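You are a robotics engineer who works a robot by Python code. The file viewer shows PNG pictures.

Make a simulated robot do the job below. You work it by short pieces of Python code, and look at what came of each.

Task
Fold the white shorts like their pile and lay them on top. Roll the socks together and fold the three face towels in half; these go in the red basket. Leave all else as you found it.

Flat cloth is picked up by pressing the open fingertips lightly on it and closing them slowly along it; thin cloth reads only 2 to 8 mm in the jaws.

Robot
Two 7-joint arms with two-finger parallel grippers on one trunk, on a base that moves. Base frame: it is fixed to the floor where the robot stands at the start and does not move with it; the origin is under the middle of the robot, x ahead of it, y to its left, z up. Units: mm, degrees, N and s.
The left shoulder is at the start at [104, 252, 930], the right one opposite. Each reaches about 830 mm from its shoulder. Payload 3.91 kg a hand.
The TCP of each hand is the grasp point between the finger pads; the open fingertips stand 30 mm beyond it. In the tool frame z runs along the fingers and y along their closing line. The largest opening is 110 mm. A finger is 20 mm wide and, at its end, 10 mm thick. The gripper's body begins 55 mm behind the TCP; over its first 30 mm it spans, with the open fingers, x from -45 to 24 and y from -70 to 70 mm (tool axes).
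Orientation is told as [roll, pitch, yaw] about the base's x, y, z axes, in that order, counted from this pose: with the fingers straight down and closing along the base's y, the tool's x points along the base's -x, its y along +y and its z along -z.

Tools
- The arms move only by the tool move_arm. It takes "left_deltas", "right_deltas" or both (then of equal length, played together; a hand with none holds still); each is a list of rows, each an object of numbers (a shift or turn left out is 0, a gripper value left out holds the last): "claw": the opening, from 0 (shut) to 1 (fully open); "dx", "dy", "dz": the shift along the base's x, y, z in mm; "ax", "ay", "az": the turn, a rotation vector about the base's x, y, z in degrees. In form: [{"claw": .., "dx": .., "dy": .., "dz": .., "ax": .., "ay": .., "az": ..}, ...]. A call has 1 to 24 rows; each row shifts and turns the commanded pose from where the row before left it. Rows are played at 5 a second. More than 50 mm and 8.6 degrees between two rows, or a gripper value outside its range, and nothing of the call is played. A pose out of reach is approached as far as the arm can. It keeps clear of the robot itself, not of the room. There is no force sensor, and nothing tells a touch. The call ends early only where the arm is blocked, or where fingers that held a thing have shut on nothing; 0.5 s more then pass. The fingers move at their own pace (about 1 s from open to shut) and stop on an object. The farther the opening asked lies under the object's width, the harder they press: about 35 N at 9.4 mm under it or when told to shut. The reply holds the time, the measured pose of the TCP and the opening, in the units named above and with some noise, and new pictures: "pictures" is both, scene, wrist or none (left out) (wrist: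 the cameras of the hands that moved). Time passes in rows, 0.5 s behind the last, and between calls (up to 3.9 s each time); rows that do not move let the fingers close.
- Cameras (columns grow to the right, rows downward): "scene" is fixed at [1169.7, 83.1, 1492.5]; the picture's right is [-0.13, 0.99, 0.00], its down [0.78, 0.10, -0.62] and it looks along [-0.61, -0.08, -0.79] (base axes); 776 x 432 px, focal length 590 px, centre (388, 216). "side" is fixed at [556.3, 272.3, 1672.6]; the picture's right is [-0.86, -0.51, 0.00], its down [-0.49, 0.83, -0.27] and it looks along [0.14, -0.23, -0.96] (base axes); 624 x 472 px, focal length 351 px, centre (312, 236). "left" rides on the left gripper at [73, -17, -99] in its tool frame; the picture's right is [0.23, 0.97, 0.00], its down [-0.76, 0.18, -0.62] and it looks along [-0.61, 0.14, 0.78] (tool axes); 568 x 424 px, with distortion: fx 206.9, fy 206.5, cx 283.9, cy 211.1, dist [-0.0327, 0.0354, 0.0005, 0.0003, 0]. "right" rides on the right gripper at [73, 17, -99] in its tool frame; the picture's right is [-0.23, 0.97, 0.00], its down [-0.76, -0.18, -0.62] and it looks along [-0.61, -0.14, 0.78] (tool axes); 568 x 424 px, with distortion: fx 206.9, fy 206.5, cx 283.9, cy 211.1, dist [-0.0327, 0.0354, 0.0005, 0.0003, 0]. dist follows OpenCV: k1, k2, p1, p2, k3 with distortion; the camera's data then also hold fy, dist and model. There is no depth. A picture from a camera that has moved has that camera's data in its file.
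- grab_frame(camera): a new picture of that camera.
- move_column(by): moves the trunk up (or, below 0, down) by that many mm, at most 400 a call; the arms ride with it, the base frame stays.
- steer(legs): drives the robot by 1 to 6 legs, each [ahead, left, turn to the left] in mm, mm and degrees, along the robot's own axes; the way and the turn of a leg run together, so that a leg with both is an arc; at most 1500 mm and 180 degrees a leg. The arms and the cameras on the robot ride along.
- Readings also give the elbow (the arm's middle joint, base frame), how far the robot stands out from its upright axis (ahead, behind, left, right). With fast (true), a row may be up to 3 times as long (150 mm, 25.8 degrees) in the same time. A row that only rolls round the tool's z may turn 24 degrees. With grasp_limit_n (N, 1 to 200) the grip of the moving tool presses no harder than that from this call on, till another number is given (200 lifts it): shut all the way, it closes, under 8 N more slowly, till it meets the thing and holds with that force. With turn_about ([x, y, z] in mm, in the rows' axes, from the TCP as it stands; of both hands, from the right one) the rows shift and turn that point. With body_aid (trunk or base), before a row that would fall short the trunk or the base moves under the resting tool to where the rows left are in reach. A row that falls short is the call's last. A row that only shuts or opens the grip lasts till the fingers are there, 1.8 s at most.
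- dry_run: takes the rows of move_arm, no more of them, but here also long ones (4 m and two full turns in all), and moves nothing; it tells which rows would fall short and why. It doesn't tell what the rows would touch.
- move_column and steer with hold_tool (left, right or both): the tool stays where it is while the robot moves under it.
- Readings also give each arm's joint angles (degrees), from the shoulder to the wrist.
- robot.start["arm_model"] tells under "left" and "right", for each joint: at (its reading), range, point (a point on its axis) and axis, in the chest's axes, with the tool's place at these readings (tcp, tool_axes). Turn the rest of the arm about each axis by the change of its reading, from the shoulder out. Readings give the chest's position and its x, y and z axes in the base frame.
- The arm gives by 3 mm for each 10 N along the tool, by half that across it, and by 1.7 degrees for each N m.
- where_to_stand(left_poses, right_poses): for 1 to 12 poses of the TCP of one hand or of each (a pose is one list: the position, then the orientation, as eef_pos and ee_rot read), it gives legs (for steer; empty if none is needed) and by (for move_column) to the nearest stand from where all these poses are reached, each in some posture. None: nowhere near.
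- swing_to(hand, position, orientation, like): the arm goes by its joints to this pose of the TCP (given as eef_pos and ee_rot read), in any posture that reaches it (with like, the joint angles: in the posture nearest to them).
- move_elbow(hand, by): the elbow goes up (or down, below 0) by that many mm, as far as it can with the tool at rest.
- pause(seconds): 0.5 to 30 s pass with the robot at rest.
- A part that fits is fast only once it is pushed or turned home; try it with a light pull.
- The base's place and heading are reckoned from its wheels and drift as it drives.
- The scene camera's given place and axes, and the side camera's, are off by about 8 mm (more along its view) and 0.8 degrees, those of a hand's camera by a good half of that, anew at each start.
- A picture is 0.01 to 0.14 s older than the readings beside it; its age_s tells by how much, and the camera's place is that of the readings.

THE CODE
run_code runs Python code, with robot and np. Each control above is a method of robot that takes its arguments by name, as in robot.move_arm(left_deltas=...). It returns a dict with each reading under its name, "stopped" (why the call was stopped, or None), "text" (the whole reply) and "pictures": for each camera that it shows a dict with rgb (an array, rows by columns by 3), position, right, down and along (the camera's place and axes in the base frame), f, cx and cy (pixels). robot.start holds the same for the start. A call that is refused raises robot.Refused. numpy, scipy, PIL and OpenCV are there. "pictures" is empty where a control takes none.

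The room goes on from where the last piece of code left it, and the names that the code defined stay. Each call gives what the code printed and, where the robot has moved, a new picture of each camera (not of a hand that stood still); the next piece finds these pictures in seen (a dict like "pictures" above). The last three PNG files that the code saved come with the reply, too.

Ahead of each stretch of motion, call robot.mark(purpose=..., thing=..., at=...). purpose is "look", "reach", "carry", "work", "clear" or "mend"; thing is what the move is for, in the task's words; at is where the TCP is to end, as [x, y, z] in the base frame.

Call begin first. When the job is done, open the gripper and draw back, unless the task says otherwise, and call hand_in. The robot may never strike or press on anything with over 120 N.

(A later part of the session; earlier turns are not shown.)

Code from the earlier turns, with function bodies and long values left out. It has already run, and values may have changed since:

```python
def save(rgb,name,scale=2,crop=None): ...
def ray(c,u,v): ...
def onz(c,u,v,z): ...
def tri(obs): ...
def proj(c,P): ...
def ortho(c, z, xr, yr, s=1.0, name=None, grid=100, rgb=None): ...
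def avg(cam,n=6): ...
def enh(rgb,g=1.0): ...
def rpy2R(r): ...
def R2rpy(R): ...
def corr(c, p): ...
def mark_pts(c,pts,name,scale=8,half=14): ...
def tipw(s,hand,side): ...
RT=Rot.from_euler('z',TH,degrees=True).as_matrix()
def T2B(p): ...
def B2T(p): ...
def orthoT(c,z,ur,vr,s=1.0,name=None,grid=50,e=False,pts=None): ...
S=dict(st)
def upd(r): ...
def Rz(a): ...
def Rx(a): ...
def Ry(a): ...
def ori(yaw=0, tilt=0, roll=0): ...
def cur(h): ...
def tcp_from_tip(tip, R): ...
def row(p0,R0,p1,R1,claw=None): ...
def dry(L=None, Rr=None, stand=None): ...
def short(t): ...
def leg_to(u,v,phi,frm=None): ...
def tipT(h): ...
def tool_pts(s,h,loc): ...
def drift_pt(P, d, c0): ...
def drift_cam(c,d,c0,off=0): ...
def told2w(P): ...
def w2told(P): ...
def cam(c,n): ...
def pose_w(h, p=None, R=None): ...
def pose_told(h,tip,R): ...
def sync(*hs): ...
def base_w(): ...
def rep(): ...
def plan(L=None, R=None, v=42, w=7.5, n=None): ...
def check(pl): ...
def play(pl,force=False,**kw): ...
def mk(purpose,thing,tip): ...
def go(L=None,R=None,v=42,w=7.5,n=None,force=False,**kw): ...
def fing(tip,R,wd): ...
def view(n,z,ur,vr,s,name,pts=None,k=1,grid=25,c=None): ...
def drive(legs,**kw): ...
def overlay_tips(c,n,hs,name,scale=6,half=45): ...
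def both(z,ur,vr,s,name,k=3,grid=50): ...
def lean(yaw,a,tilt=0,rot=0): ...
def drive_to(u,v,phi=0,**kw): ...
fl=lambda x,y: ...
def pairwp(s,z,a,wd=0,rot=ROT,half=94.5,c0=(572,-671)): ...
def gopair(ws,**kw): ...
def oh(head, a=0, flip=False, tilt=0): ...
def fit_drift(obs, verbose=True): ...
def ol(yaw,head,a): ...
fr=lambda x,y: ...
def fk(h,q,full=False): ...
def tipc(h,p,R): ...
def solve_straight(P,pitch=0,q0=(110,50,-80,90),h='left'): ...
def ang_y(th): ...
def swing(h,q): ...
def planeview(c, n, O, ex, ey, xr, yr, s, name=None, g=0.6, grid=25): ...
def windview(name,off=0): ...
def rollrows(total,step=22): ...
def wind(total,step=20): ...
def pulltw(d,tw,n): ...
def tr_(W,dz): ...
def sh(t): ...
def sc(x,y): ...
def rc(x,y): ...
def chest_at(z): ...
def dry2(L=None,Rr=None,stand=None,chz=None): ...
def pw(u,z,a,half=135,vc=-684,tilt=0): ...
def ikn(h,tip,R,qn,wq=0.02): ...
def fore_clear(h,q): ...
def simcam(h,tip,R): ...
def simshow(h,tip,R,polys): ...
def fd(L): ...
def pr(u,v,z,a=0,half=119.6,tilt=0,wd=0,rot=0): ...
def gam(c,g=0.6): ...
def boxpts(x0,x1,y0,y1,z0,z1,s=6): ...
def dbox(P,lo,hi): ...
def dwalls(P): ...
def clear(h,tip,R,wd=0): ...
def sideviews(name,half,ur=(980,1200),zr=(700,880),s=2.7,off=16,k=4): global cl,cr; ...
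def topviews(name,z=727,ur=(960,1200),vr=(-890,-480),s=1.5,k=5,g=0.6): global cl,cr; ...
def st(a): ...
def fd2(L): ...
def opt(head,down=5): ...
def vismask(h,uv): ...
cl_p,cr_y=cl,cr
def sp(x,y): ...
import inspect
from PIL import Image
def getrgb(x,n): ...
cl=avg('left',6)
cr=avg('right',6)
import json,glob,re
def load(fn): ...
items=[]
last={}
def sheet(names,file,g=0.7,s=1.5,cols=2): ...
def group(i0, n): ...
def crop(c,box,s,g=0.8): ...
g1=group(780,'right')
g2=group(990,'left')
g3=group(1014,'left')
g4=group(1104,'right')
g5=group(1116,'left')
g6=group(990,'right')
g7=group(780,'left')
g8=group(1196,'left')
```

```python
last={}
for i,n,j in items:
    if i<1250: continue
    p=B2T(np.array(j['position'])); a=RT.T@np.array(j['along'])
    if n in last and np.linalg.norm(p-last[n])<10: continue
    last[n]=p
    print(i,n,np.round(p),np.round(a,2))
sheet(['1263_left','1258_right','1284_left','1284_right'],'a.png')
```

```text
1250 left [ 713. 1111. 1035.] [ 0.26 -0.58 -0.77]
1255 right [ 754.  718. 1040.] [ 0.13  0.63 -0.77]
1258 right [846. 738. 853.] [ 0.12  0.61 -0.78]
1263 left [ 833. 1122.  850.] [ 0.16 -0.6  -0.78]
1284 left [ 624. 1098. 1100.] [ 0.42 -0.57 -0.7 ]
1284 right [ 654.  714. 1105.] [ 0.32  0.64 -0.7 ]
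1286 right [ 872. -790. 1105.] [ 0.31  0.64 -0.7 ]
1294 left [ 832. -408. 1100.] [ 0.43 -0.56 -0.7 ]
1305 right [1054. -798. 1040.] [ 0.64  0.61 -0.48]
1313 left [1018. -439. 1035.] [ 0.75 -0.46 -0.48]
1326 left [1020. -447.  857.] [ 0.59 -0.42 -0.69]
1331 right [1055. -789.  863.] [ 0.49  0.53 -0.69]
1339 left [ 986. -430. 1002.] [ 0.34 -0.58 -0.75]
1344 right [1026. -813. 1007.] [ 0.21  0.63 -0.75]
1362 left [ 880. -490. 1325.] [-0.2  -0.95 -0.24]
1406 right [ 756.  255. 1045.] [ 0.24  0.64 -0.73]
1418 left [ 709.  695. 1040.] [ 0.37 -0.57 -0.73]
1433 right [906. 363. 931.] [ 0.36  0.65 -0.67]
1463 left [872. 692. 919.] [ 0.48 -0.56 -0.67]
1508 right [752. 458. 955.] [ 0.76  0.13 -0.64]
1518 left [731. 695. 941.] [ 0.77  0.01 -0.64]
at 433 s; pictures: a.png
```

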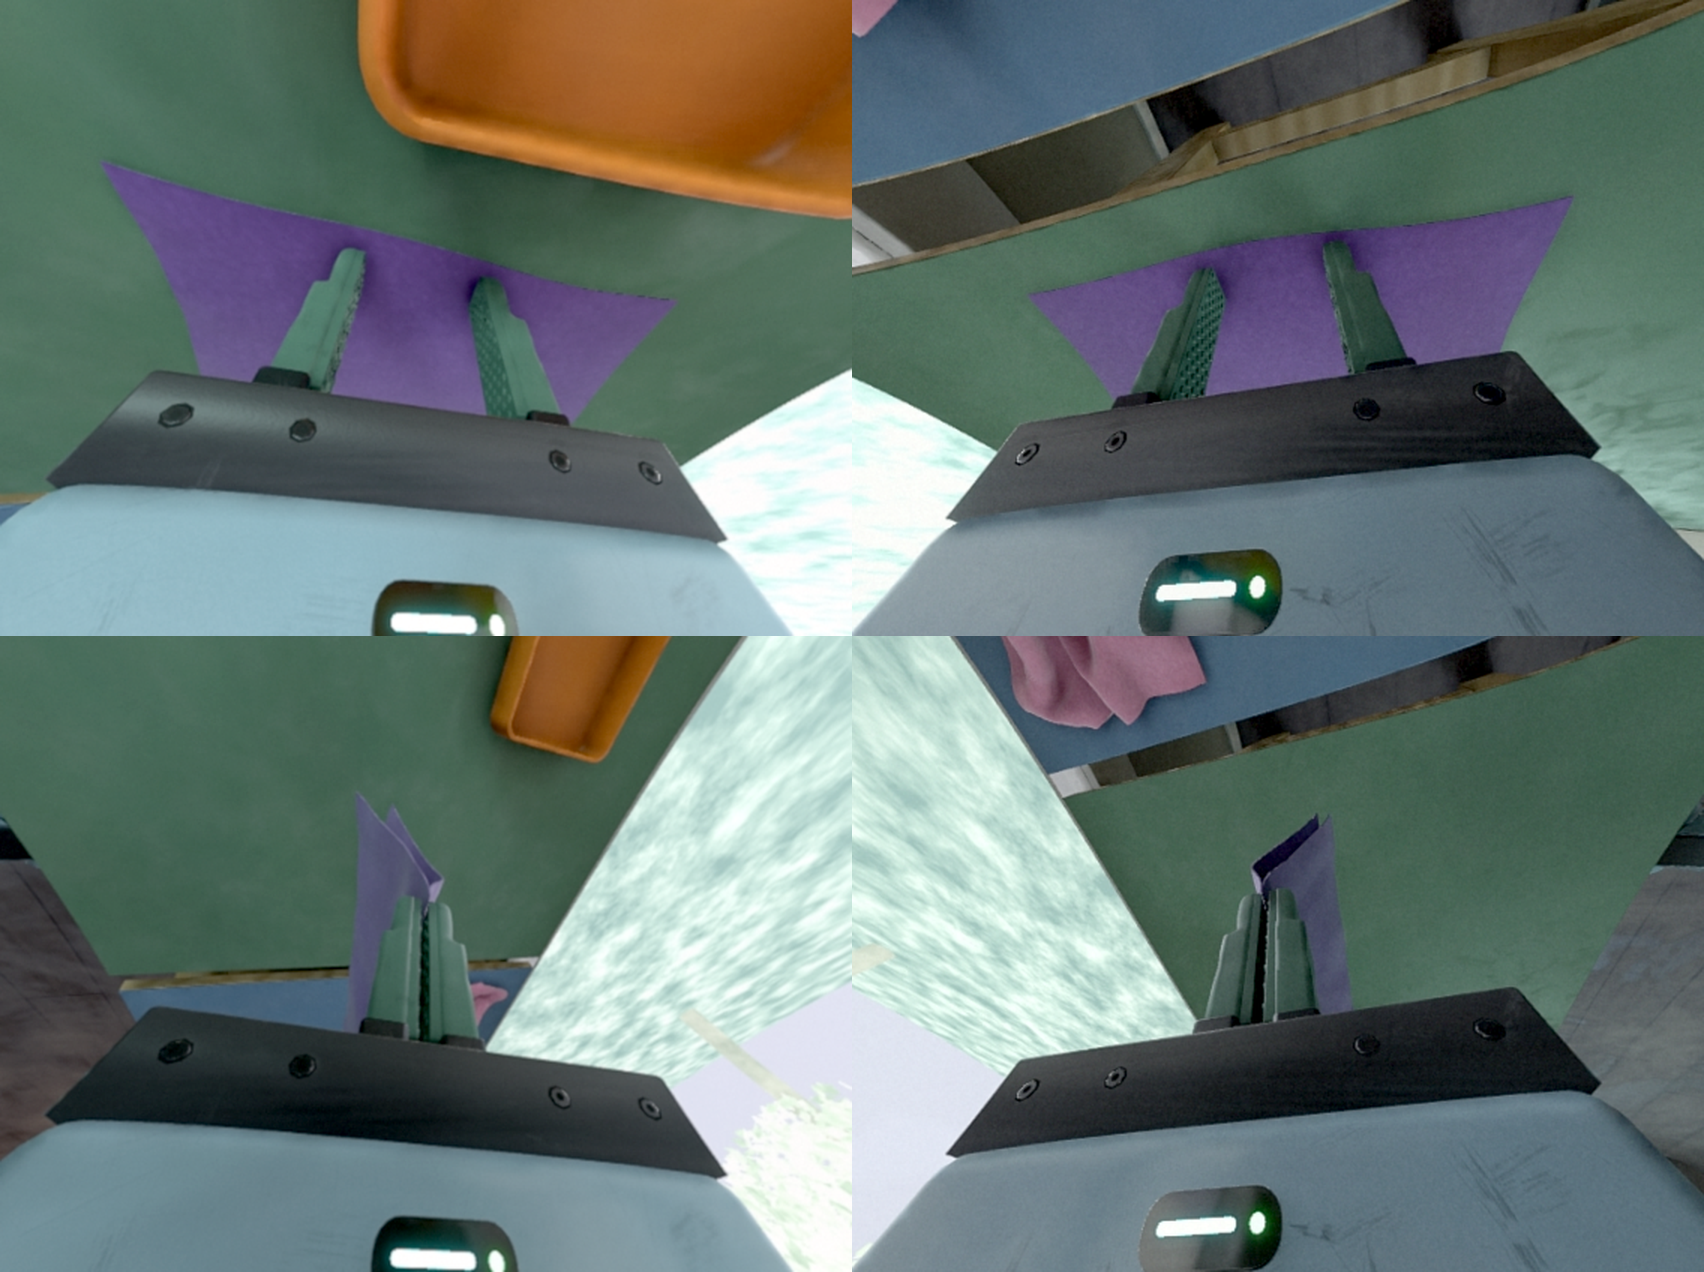

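```python
cs=avg('side',6)
ims=[view('left',724,(870,1190),(430,700),2.2,None,c=gam(cl,0.7)),view('right',724,(870,1190),(430,700),2.2,None,c=gam(cr,0.7)),view('side',724,(870,1190),(430,700),2.2,None,c=gam(cs,0.7))]
Image.fromarray(np.hstack(ims)).save('a.png')
```

```text
at 433 s; pictures: a.png
```

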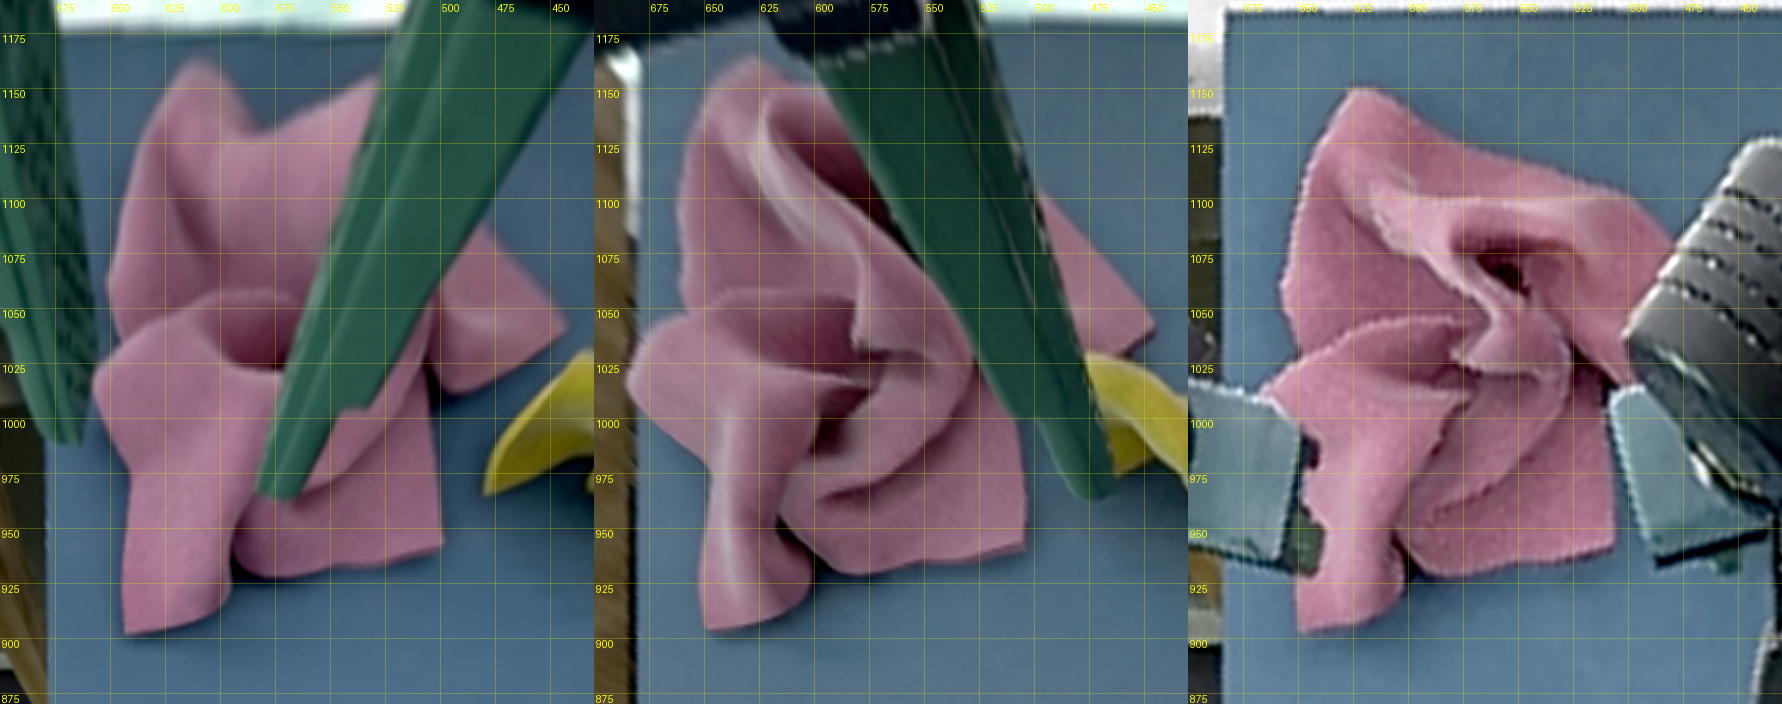

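```python
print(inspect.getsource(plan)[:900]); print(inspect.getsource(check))
mk('reach','pink face towel',(916,632,720))
ok=go(L=[((915,632,758),ori(5,3),38)],R=[((925,432,825),ori(8,5),44)],v=30)
rep()
cl=avg('left',5)
Image.fromarray(np.hstack([crop(cl,(150,40,400,260),3.2,0.7),np.array(view('left',724,(870,1010),(560,690),5.03,None,c=gam(cl,0.7),grid=10))[:704]])).save('a.png')
```

```text
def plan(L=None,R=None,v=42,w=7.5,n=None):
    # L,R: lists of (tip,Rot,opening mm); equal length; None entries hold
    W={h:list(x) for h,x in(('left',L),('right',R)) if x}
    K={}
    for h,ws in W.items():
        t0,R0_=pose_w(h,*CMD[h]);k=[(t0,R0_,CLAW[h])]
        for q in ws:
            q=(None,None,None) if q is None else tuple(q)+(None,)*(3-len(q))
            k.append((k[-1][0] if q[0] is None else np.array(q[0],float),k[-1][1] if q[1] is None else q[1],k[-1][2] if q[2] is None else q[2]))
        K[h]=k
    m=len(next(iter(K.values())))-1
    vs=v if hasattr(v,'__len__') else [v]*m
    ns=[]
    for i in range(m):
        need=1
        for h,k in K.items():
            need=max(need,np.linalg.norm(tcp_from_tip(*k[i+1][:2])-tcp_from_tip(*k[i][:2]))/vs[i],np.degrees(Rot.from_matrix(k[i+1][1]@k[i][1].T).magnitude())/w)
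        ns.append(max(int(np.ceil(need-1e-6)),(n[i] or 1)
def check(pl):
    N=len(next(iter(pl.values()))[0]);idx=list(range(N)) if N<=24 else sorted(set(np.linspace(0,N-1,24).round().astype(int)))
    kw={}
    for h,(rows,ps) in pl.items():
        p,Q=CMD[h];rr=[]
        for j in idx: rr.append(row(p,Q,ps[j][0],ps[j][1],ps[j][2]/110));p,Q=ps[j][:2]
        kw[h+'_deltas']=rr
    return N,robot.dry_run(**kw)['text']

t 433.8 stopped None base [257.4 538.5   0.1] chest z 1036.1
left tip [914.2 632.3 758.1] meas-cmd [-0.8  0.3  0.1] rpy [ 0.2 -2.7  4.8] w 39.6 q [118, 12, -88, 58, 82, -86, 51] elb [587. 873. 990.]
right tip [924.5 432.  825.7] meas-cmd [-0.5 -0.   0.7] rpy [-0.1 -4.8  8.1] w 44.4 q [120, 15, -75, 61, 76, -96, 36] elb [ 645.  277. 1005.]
at 434 s; pictures: scene, right, left, side, a.png
```

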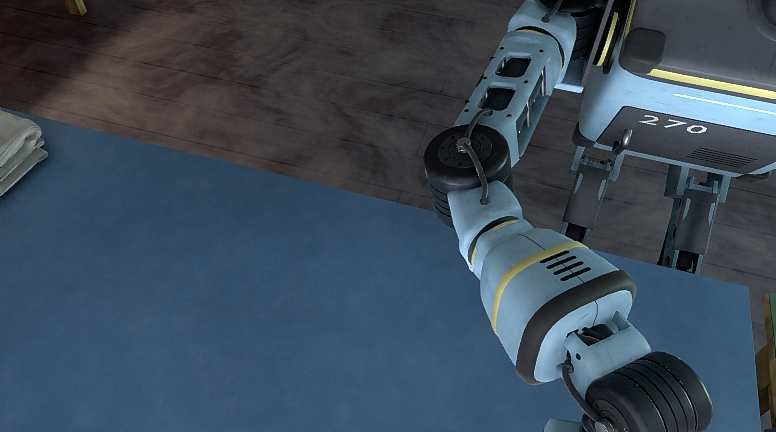

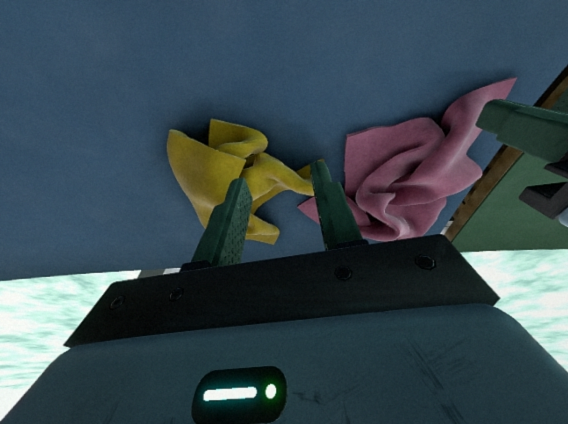

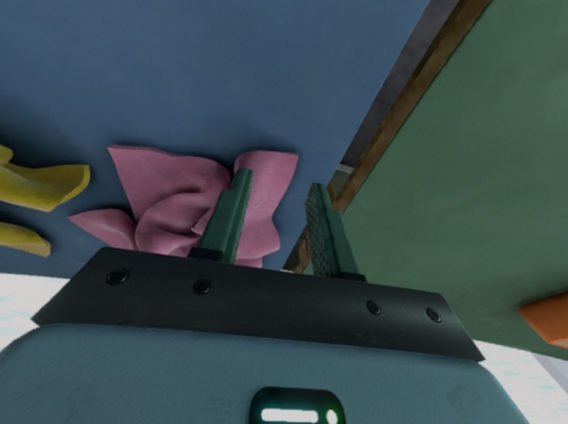

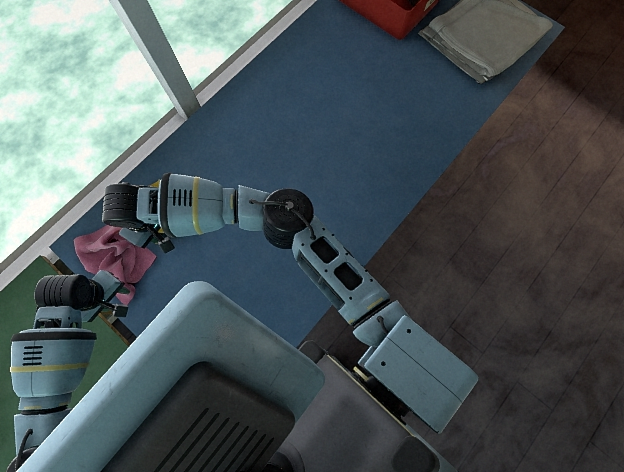

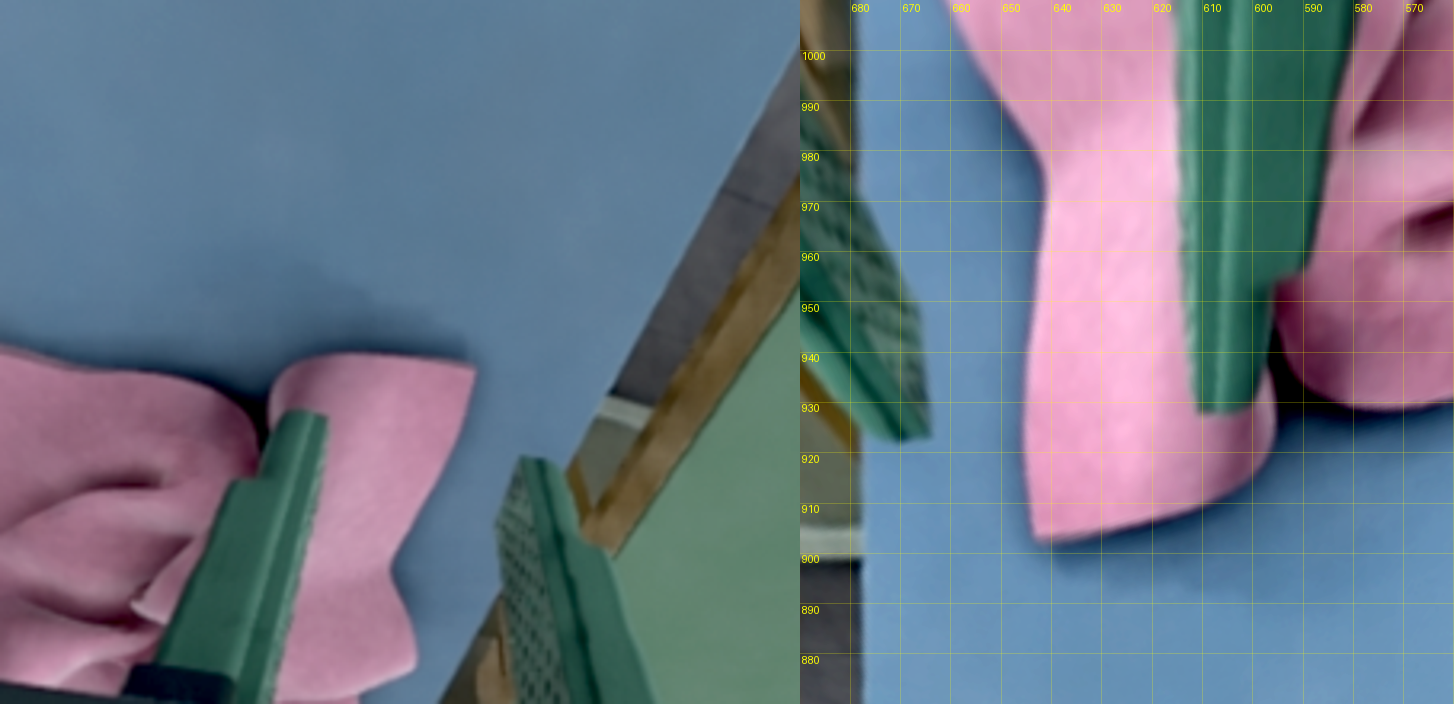

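```python
ok=go(L=[((918,629,722),ori(8,0),39)],v=16)
rep()
cl=avg('left',3);a=crop(cl,(150,60,400,280),3,0.7)
if ok:
    ok=go(L=[((918,629,721.5),ori(8,0),0)],n=[7])
    rep()
cl=avg('left',3);cr=avg('right',3)
Image.fromarray(np.hstack([a,crop(cl,(150,60,400,280),3,0.7)])).save('a.png')
Image.fromarray(crop(cr,(330,40,568,260),4,0.7)).save('b.png')
```

```text
t 434.8 stopped None base [257.3 538.5   0.1] chest z 1036.4
left tip [917.4 629.3 726.3] meas-cmd [-0.6  0.3  4.3] rpy [-0.2 -0.3  8. ] w 39.2 q [115, 8, -87, 50, 82, -85, 49] elb [588. 852. 973.]
right tip [923.7 432.3 826.1] meas-cmd [-1.3  0.3  1.1] rpy [-0.1 -5.   8.1] w 44.4 q [119, 15, -75, 61, 76, -95, 37] elb [ 644.  276. 1004.]
t 442.4 stopped None base [257.4 538.5   0.1] chest z 1036.2
left tip [918.3 626.4 726.2] meas-cmd [ 0.3 -2.6  4.7] rpy [-0.3 -0.4  7.7] w 8.8 q [115, 8, -87, 50, 82, -85, 49] elb [588. 851. 972.]
right tip [924.  431.9 825.8] meas-cmd [-1.  -0.1  0.8] rpy [-0.1 -4.9  8.1] w 44.4 q [120, 15, -75, 61, 76, -95, 37] elb [ 644.  276. 1004.]
at 442 s; pictures: scene, left, side, a.png, b.png
```

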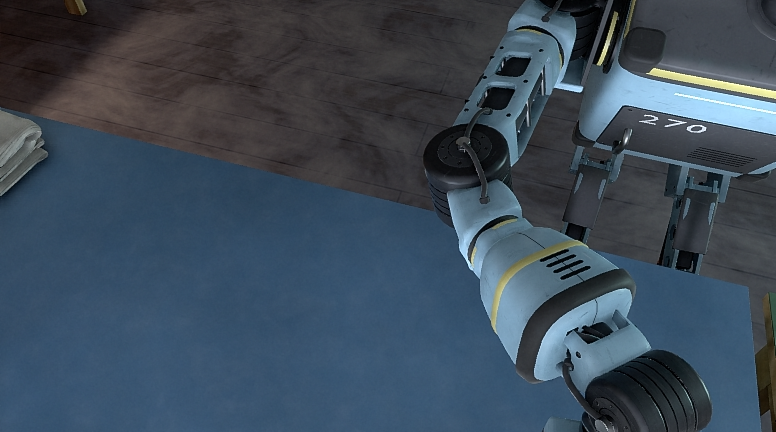

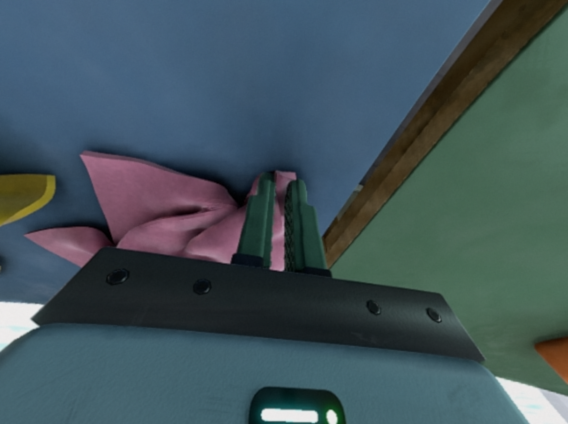

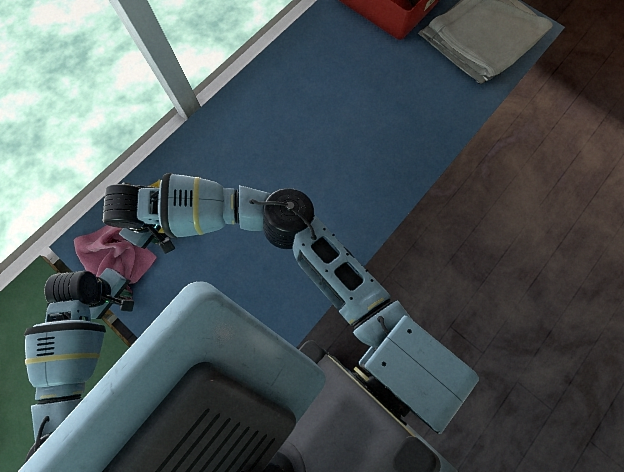

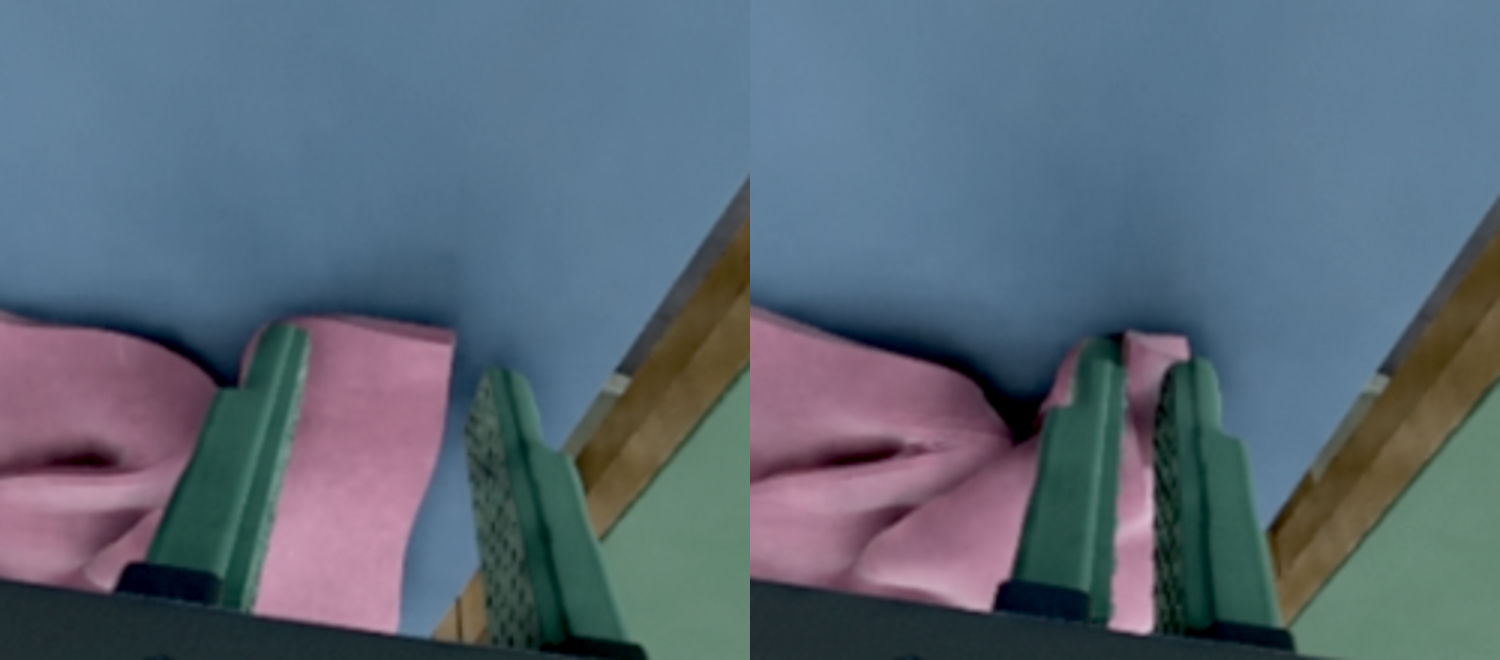

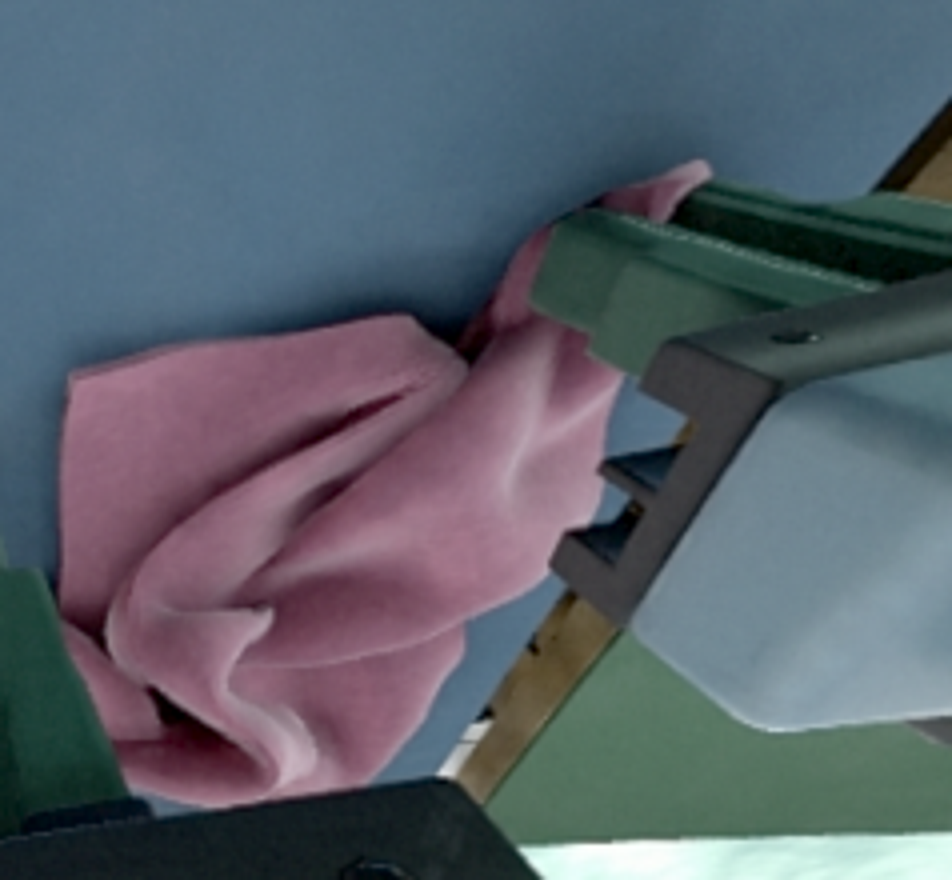

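```python
mk('work','pink face towel',(895,705,790))
ok=go(L=[((914,640,755),ori(8,0),0),((895,705,790),ori(8,0),0)],R=[((930,445,815),ori(8,3),44),((952,515,770),ori(8,0),44)],v=22)
rep()
cl=avg('left',3);cr=avg('right',3)
Image.fromarray(np.hstack([crop(cl,(60,60,400,280),2.5,0.7),crop(cr,(200,60,540,280),2.5,0.7)])).save('a.png')
view('right',725,(880,1080),(460,720),4,'b.png',c=gam(cr,0.7),grid=10);
```

```text
NOT PLAYED 6 right hand would fall short: row 6 (row 6: the arm is stretched; short by 13.0 mm and 0.0 degrees; the last pose is in reach with the trunk moved by -50.0 mm; with body_aid the robot looks for a place from which the rows are in reach)
t 442.4 stopped None base [257.4 538.5   0.1] chest z 1036.2
left tip [918.3 626.4 726.2] meas-cmd [ 0.3 -2.6  4.7] rpy [-0.3 -0.4  7.7] w 8.8 q [115, 8, -87, 50, 82, -85, 49] elb [588. 851. 972.]
right tip [924.  431.9 825.8] meas-cmd [-1.  -0.1  0.8] rpy [-0.1 -4.9  8.1] w 44.4 q [120, 15, -75, 61, 76, -95, 37] elb [ 644.  276. 1004.]
at 442 s; pictures: scene, side, a.png, b.png
```

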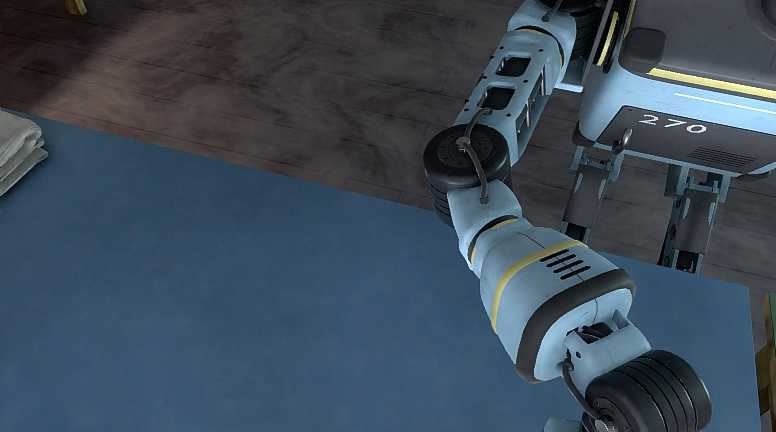

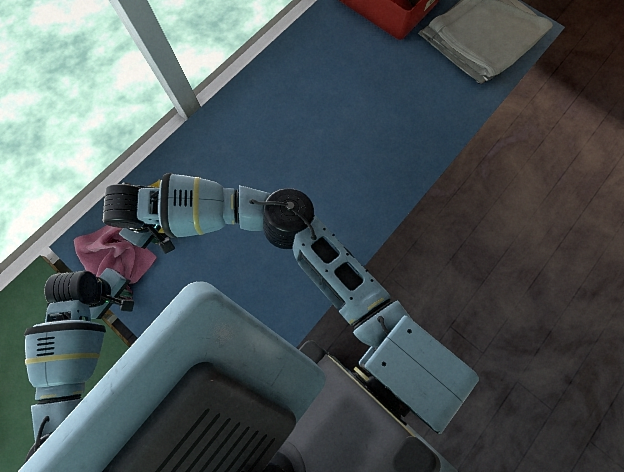

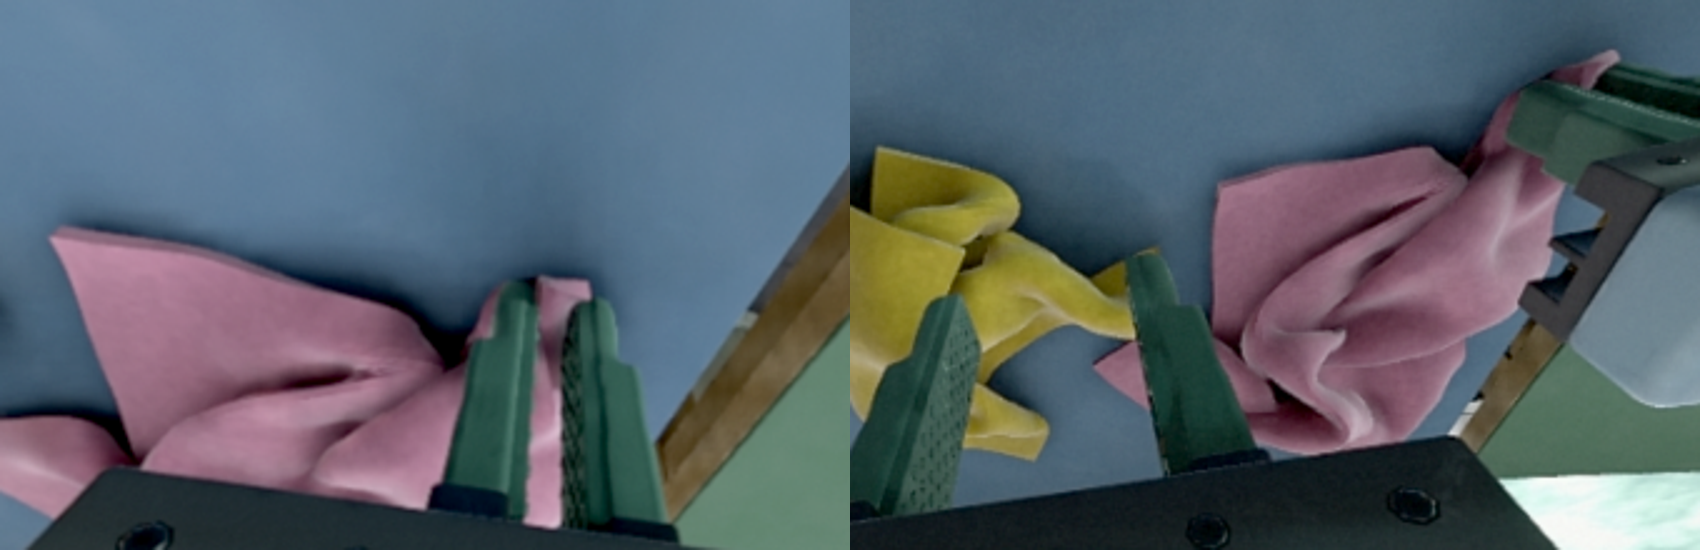

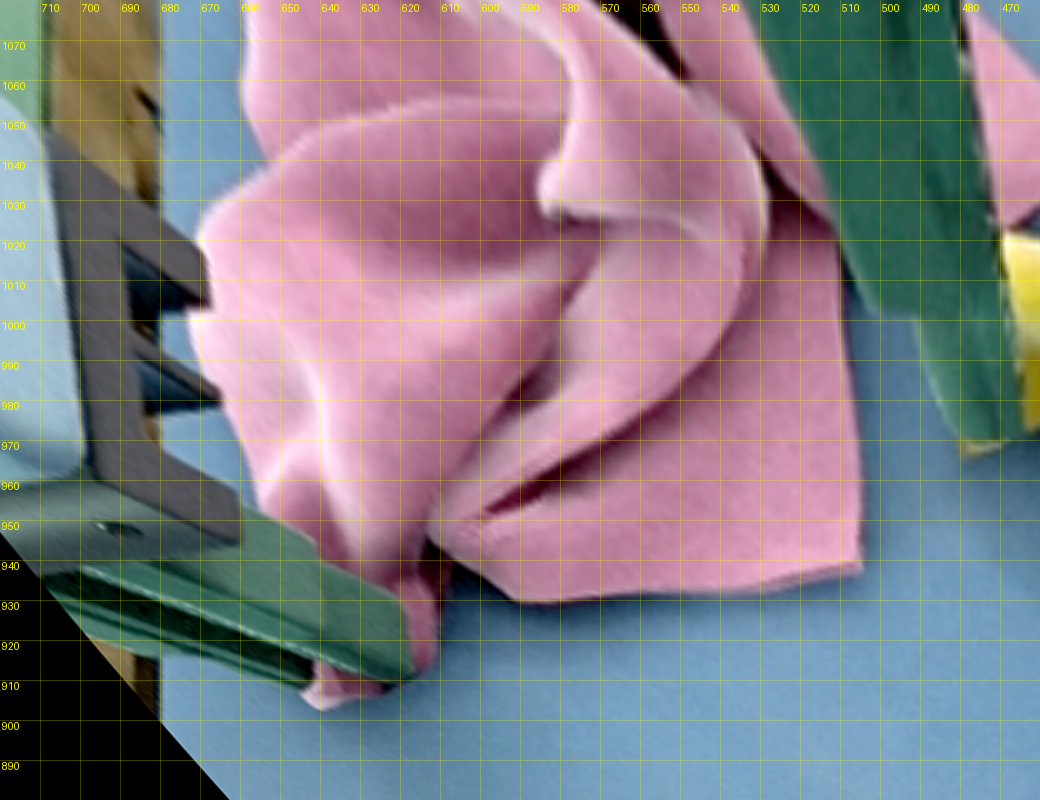

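```python
print(sh(dry(L=[((885,700,785),ori(8,0))],Rr=[((952,525,722),ori(8,7))])))
mk('work','pink face towel',(885,700,785))
ok=go(L=[((912,638,755),ori(8,0),0),((885,700,785),ori(8,0),0)],R=[((928,445,815),ori(8,5),44),((945,512,770),ori(8,7),44)],v=22)
rep()
cl=avg('left',3);cr=avg('right',3)
Image.fromarray(np.hstack([crop(cl,(60,60,400,280),2.5,0.7),crop(cr,(200,60,540,280),2.5,0.7)])).save('a.png')
view('right',725,(860,1060),(460,720),4,'b.png',c=gam(cr,0.7),grid=10);
```

```text
right row 1  row 1: the arm is stretched; short by 23.0 mm and 1.0 degrees
t 444.1 stopped None base [257.4 538.5   0.1] chest z 1036.4
left tip [884.3 699.5 785.1] meas-cmd [-0.7 -0.5  0.1] rpy [0.1 0.  7.8] w 8.4 q [120, 24, -86, 72, 85, -91, 55] elb [ 564.  944. 1001.]
right tip [944.3 511.3 769.9] meas-cmd [-0.7 -0.7 -0.1] rpy [ 0.  -6.8  8. ] w 44.4 q [116, 0, -77, 43, 71, -87, 34] elb [637. 365. 985.]
at 444 s; pictures: scene, right, left, side, a.png, b.png
```

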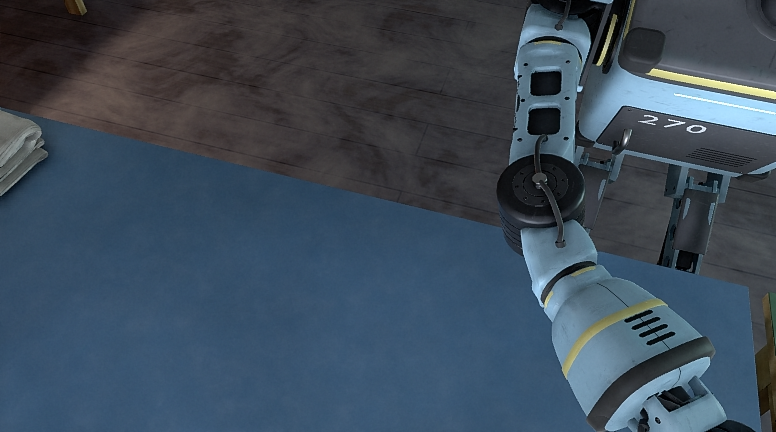

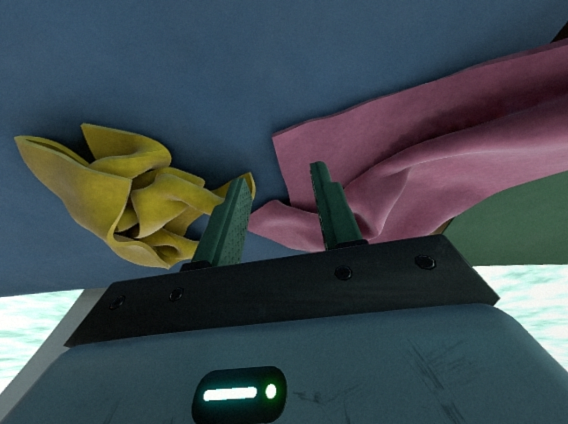

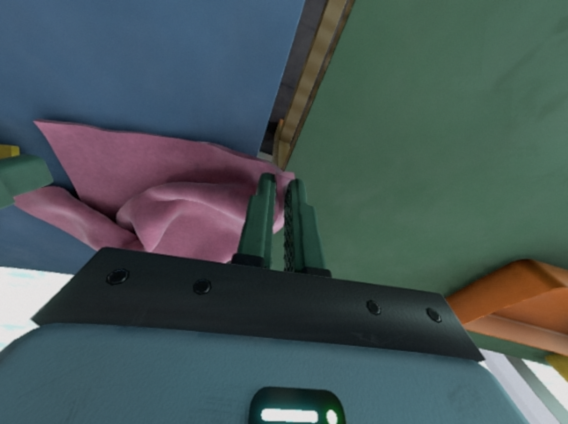

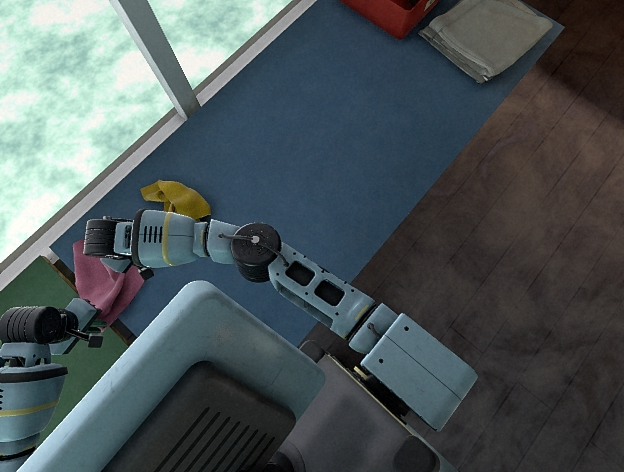

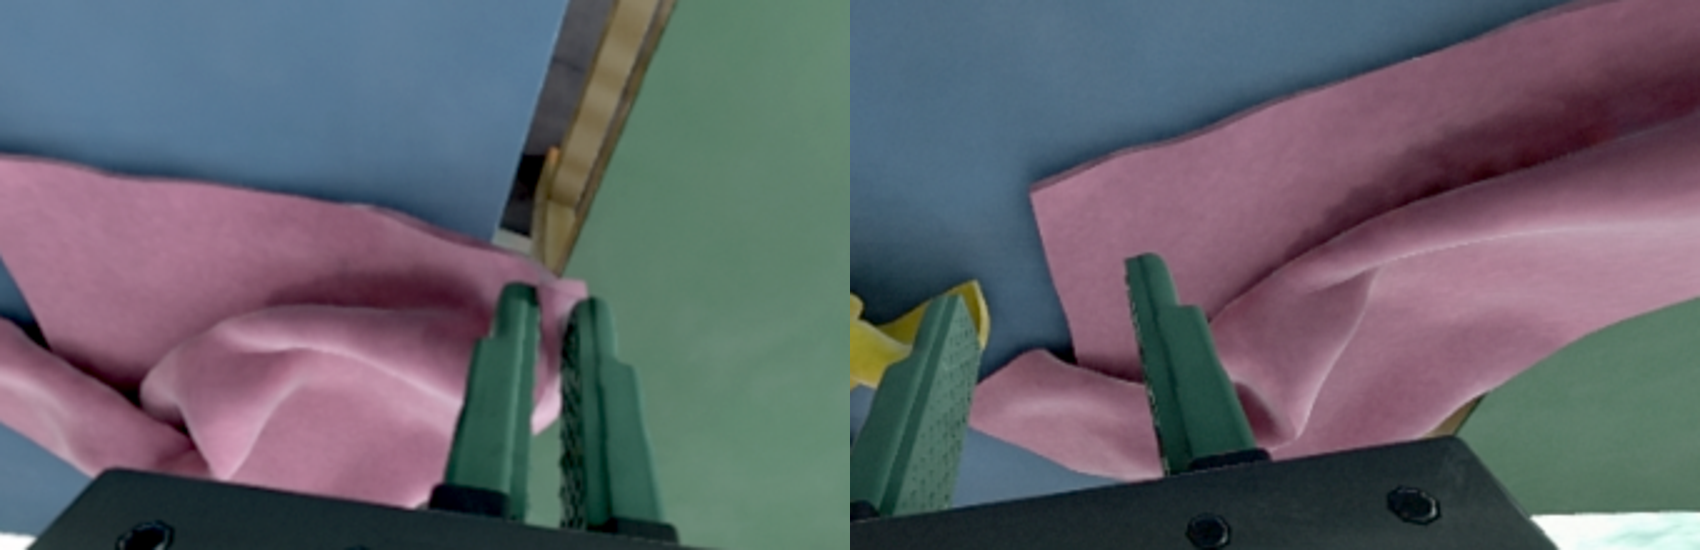

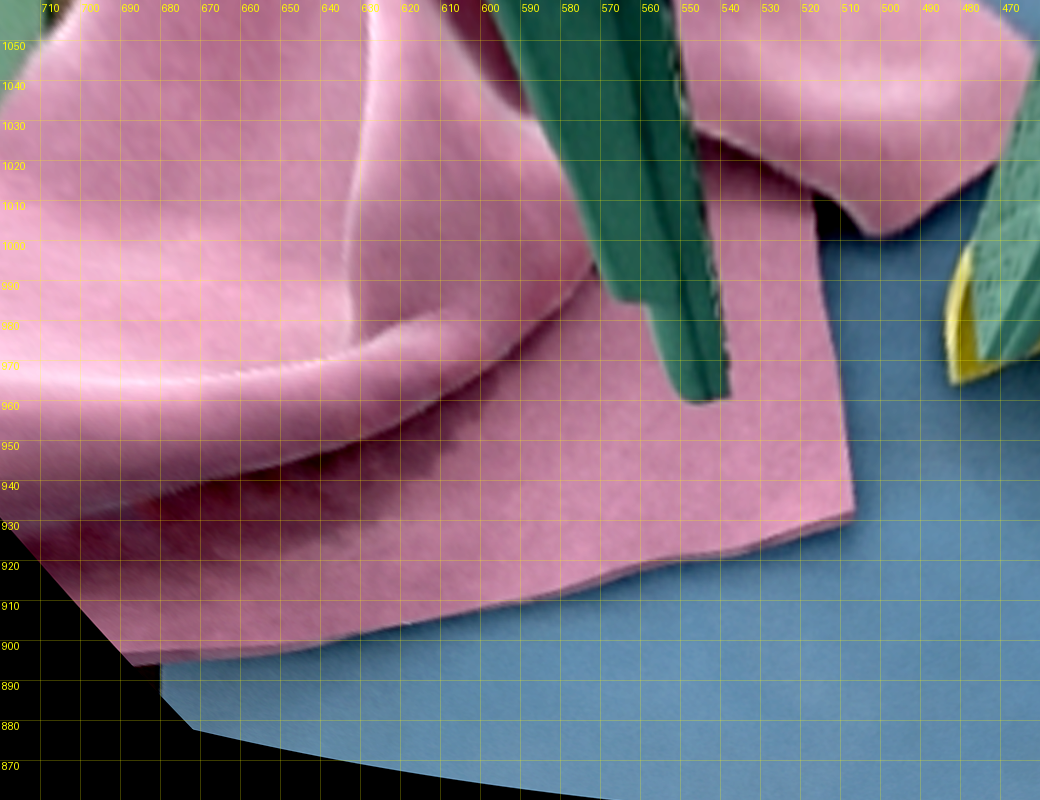

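```python
for t in (8,10,12,14,16):
    print(t,sh(dry(Rr=[((942,526,722.5),ori(13,t))])))
print(S['chest position'],S['chest axes'])
for z in(1036,1010,990,970): print(z,chest_at(z))
```

```text
8 OK
10 OK
12 OK
14 OK
16 OK
[366.3, 491.6, 1036.4] [[0.8225, -0.069, -0.5646], [0.0837, 0.9965, 0.0001], [0.5626, -0.0473, 0.8253]]
1036 (array([  69.10731556,    1.        , 1036.        ]), array([[ 0.82772423,  0.        ,  0.5611351 ],
       [ 0.        ,  1.        ,  0.        ],
       [-0.5611351 ,  0.        ,  0.82772423]]))
1010 (array([  74.55554867,    1.        , 1010.        ]), array([[ 0.81266289,  0.        ,  0.5827341 ],
       [ 0.        ,  1.        ,  0.        ],
       [-0.5827341 ,  0.        ,  0.81266289]]))
990 (array([ 78.74649721,   1.        , 990.        ]), array([[ 0.80069326,  0.        ,  0.59907454],
       [ 0.        ,  1.        ,  0.        ],
       [-0.59907454,  0.        ,  0.80069326]]))
970 (array([ 82.93744575,   1.        , 970.        ]), array([[ 0.78839511,  0.        ,  0.6151692 ],
       [ 0.        ,  1.        ,  0.        ],
       [-0.6151692 ,  0.        ,  0.78839511]]))
at 444 s; pictures: scene, side
```

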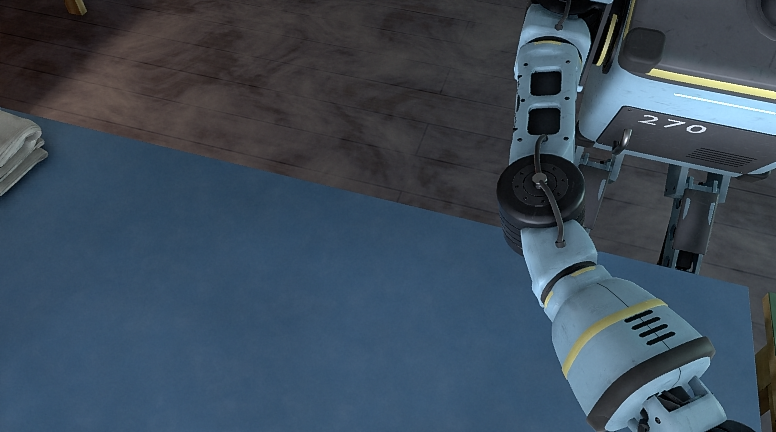

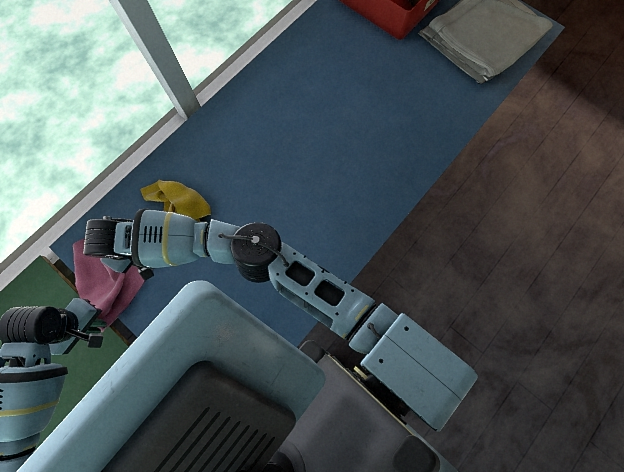

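```python
mk('reach','pink face towel',(940,534,722))
ok=go(L=[((880,700,770),ori(8,0),0)],R=[((941,532,722.5),ori(13,9),42)],v=18)
rep()
if ok:
    ok=go(R=[((940,537,722.5),ori(13,9),0)],n=[7])
    rep()
cr=avg('right',2)
Image.fromarray(crop(cr,(200,60,540,280),3,0.7)).save('a.png')
```

```text
t 445.4 stopped None base [257.4 538.5   0.1] chest z 1037.0
left tip [879.5 699.8 769.3] meas-cmd [-0.5 -0.2 -0.7] rpy [0.2 0.1 7.8] w 8.4 q [119, 25, -88, 73, 85, -89, 55] elb [563. 946. 996.]
right tip [940.9 532.4 724.1] meas-cmd [-0.1  0.4  1.6] rpy [ 0.3 -9.1 12.9] w 41.2 q [112, -2, -80, 43, 70, -80, 32] elb [632. 372. 963.]
t 453.5 stopped None base [257.4 538.5   0.1] chest z 1037.0
left tip [879.6 699.7 769.6] meas-cmd [-0.4 -0.3 -0.4] rpy [0.2 0.  7.8] w 8.4 q [119, 25, -88, 73, 85, -89, 55] elb [563. 947. 996.]
right tip [940.1 537.2 724. ] meas-cmd [0.1 0.2 1.5] rpy [ 0.1 -9.2 13.2] w 4.4 q [112, -2, -80, 42, 70, -80, 32] elb [631. 377. 963.]
at 454 s; pictures: scene, right, left, side, a.png
```

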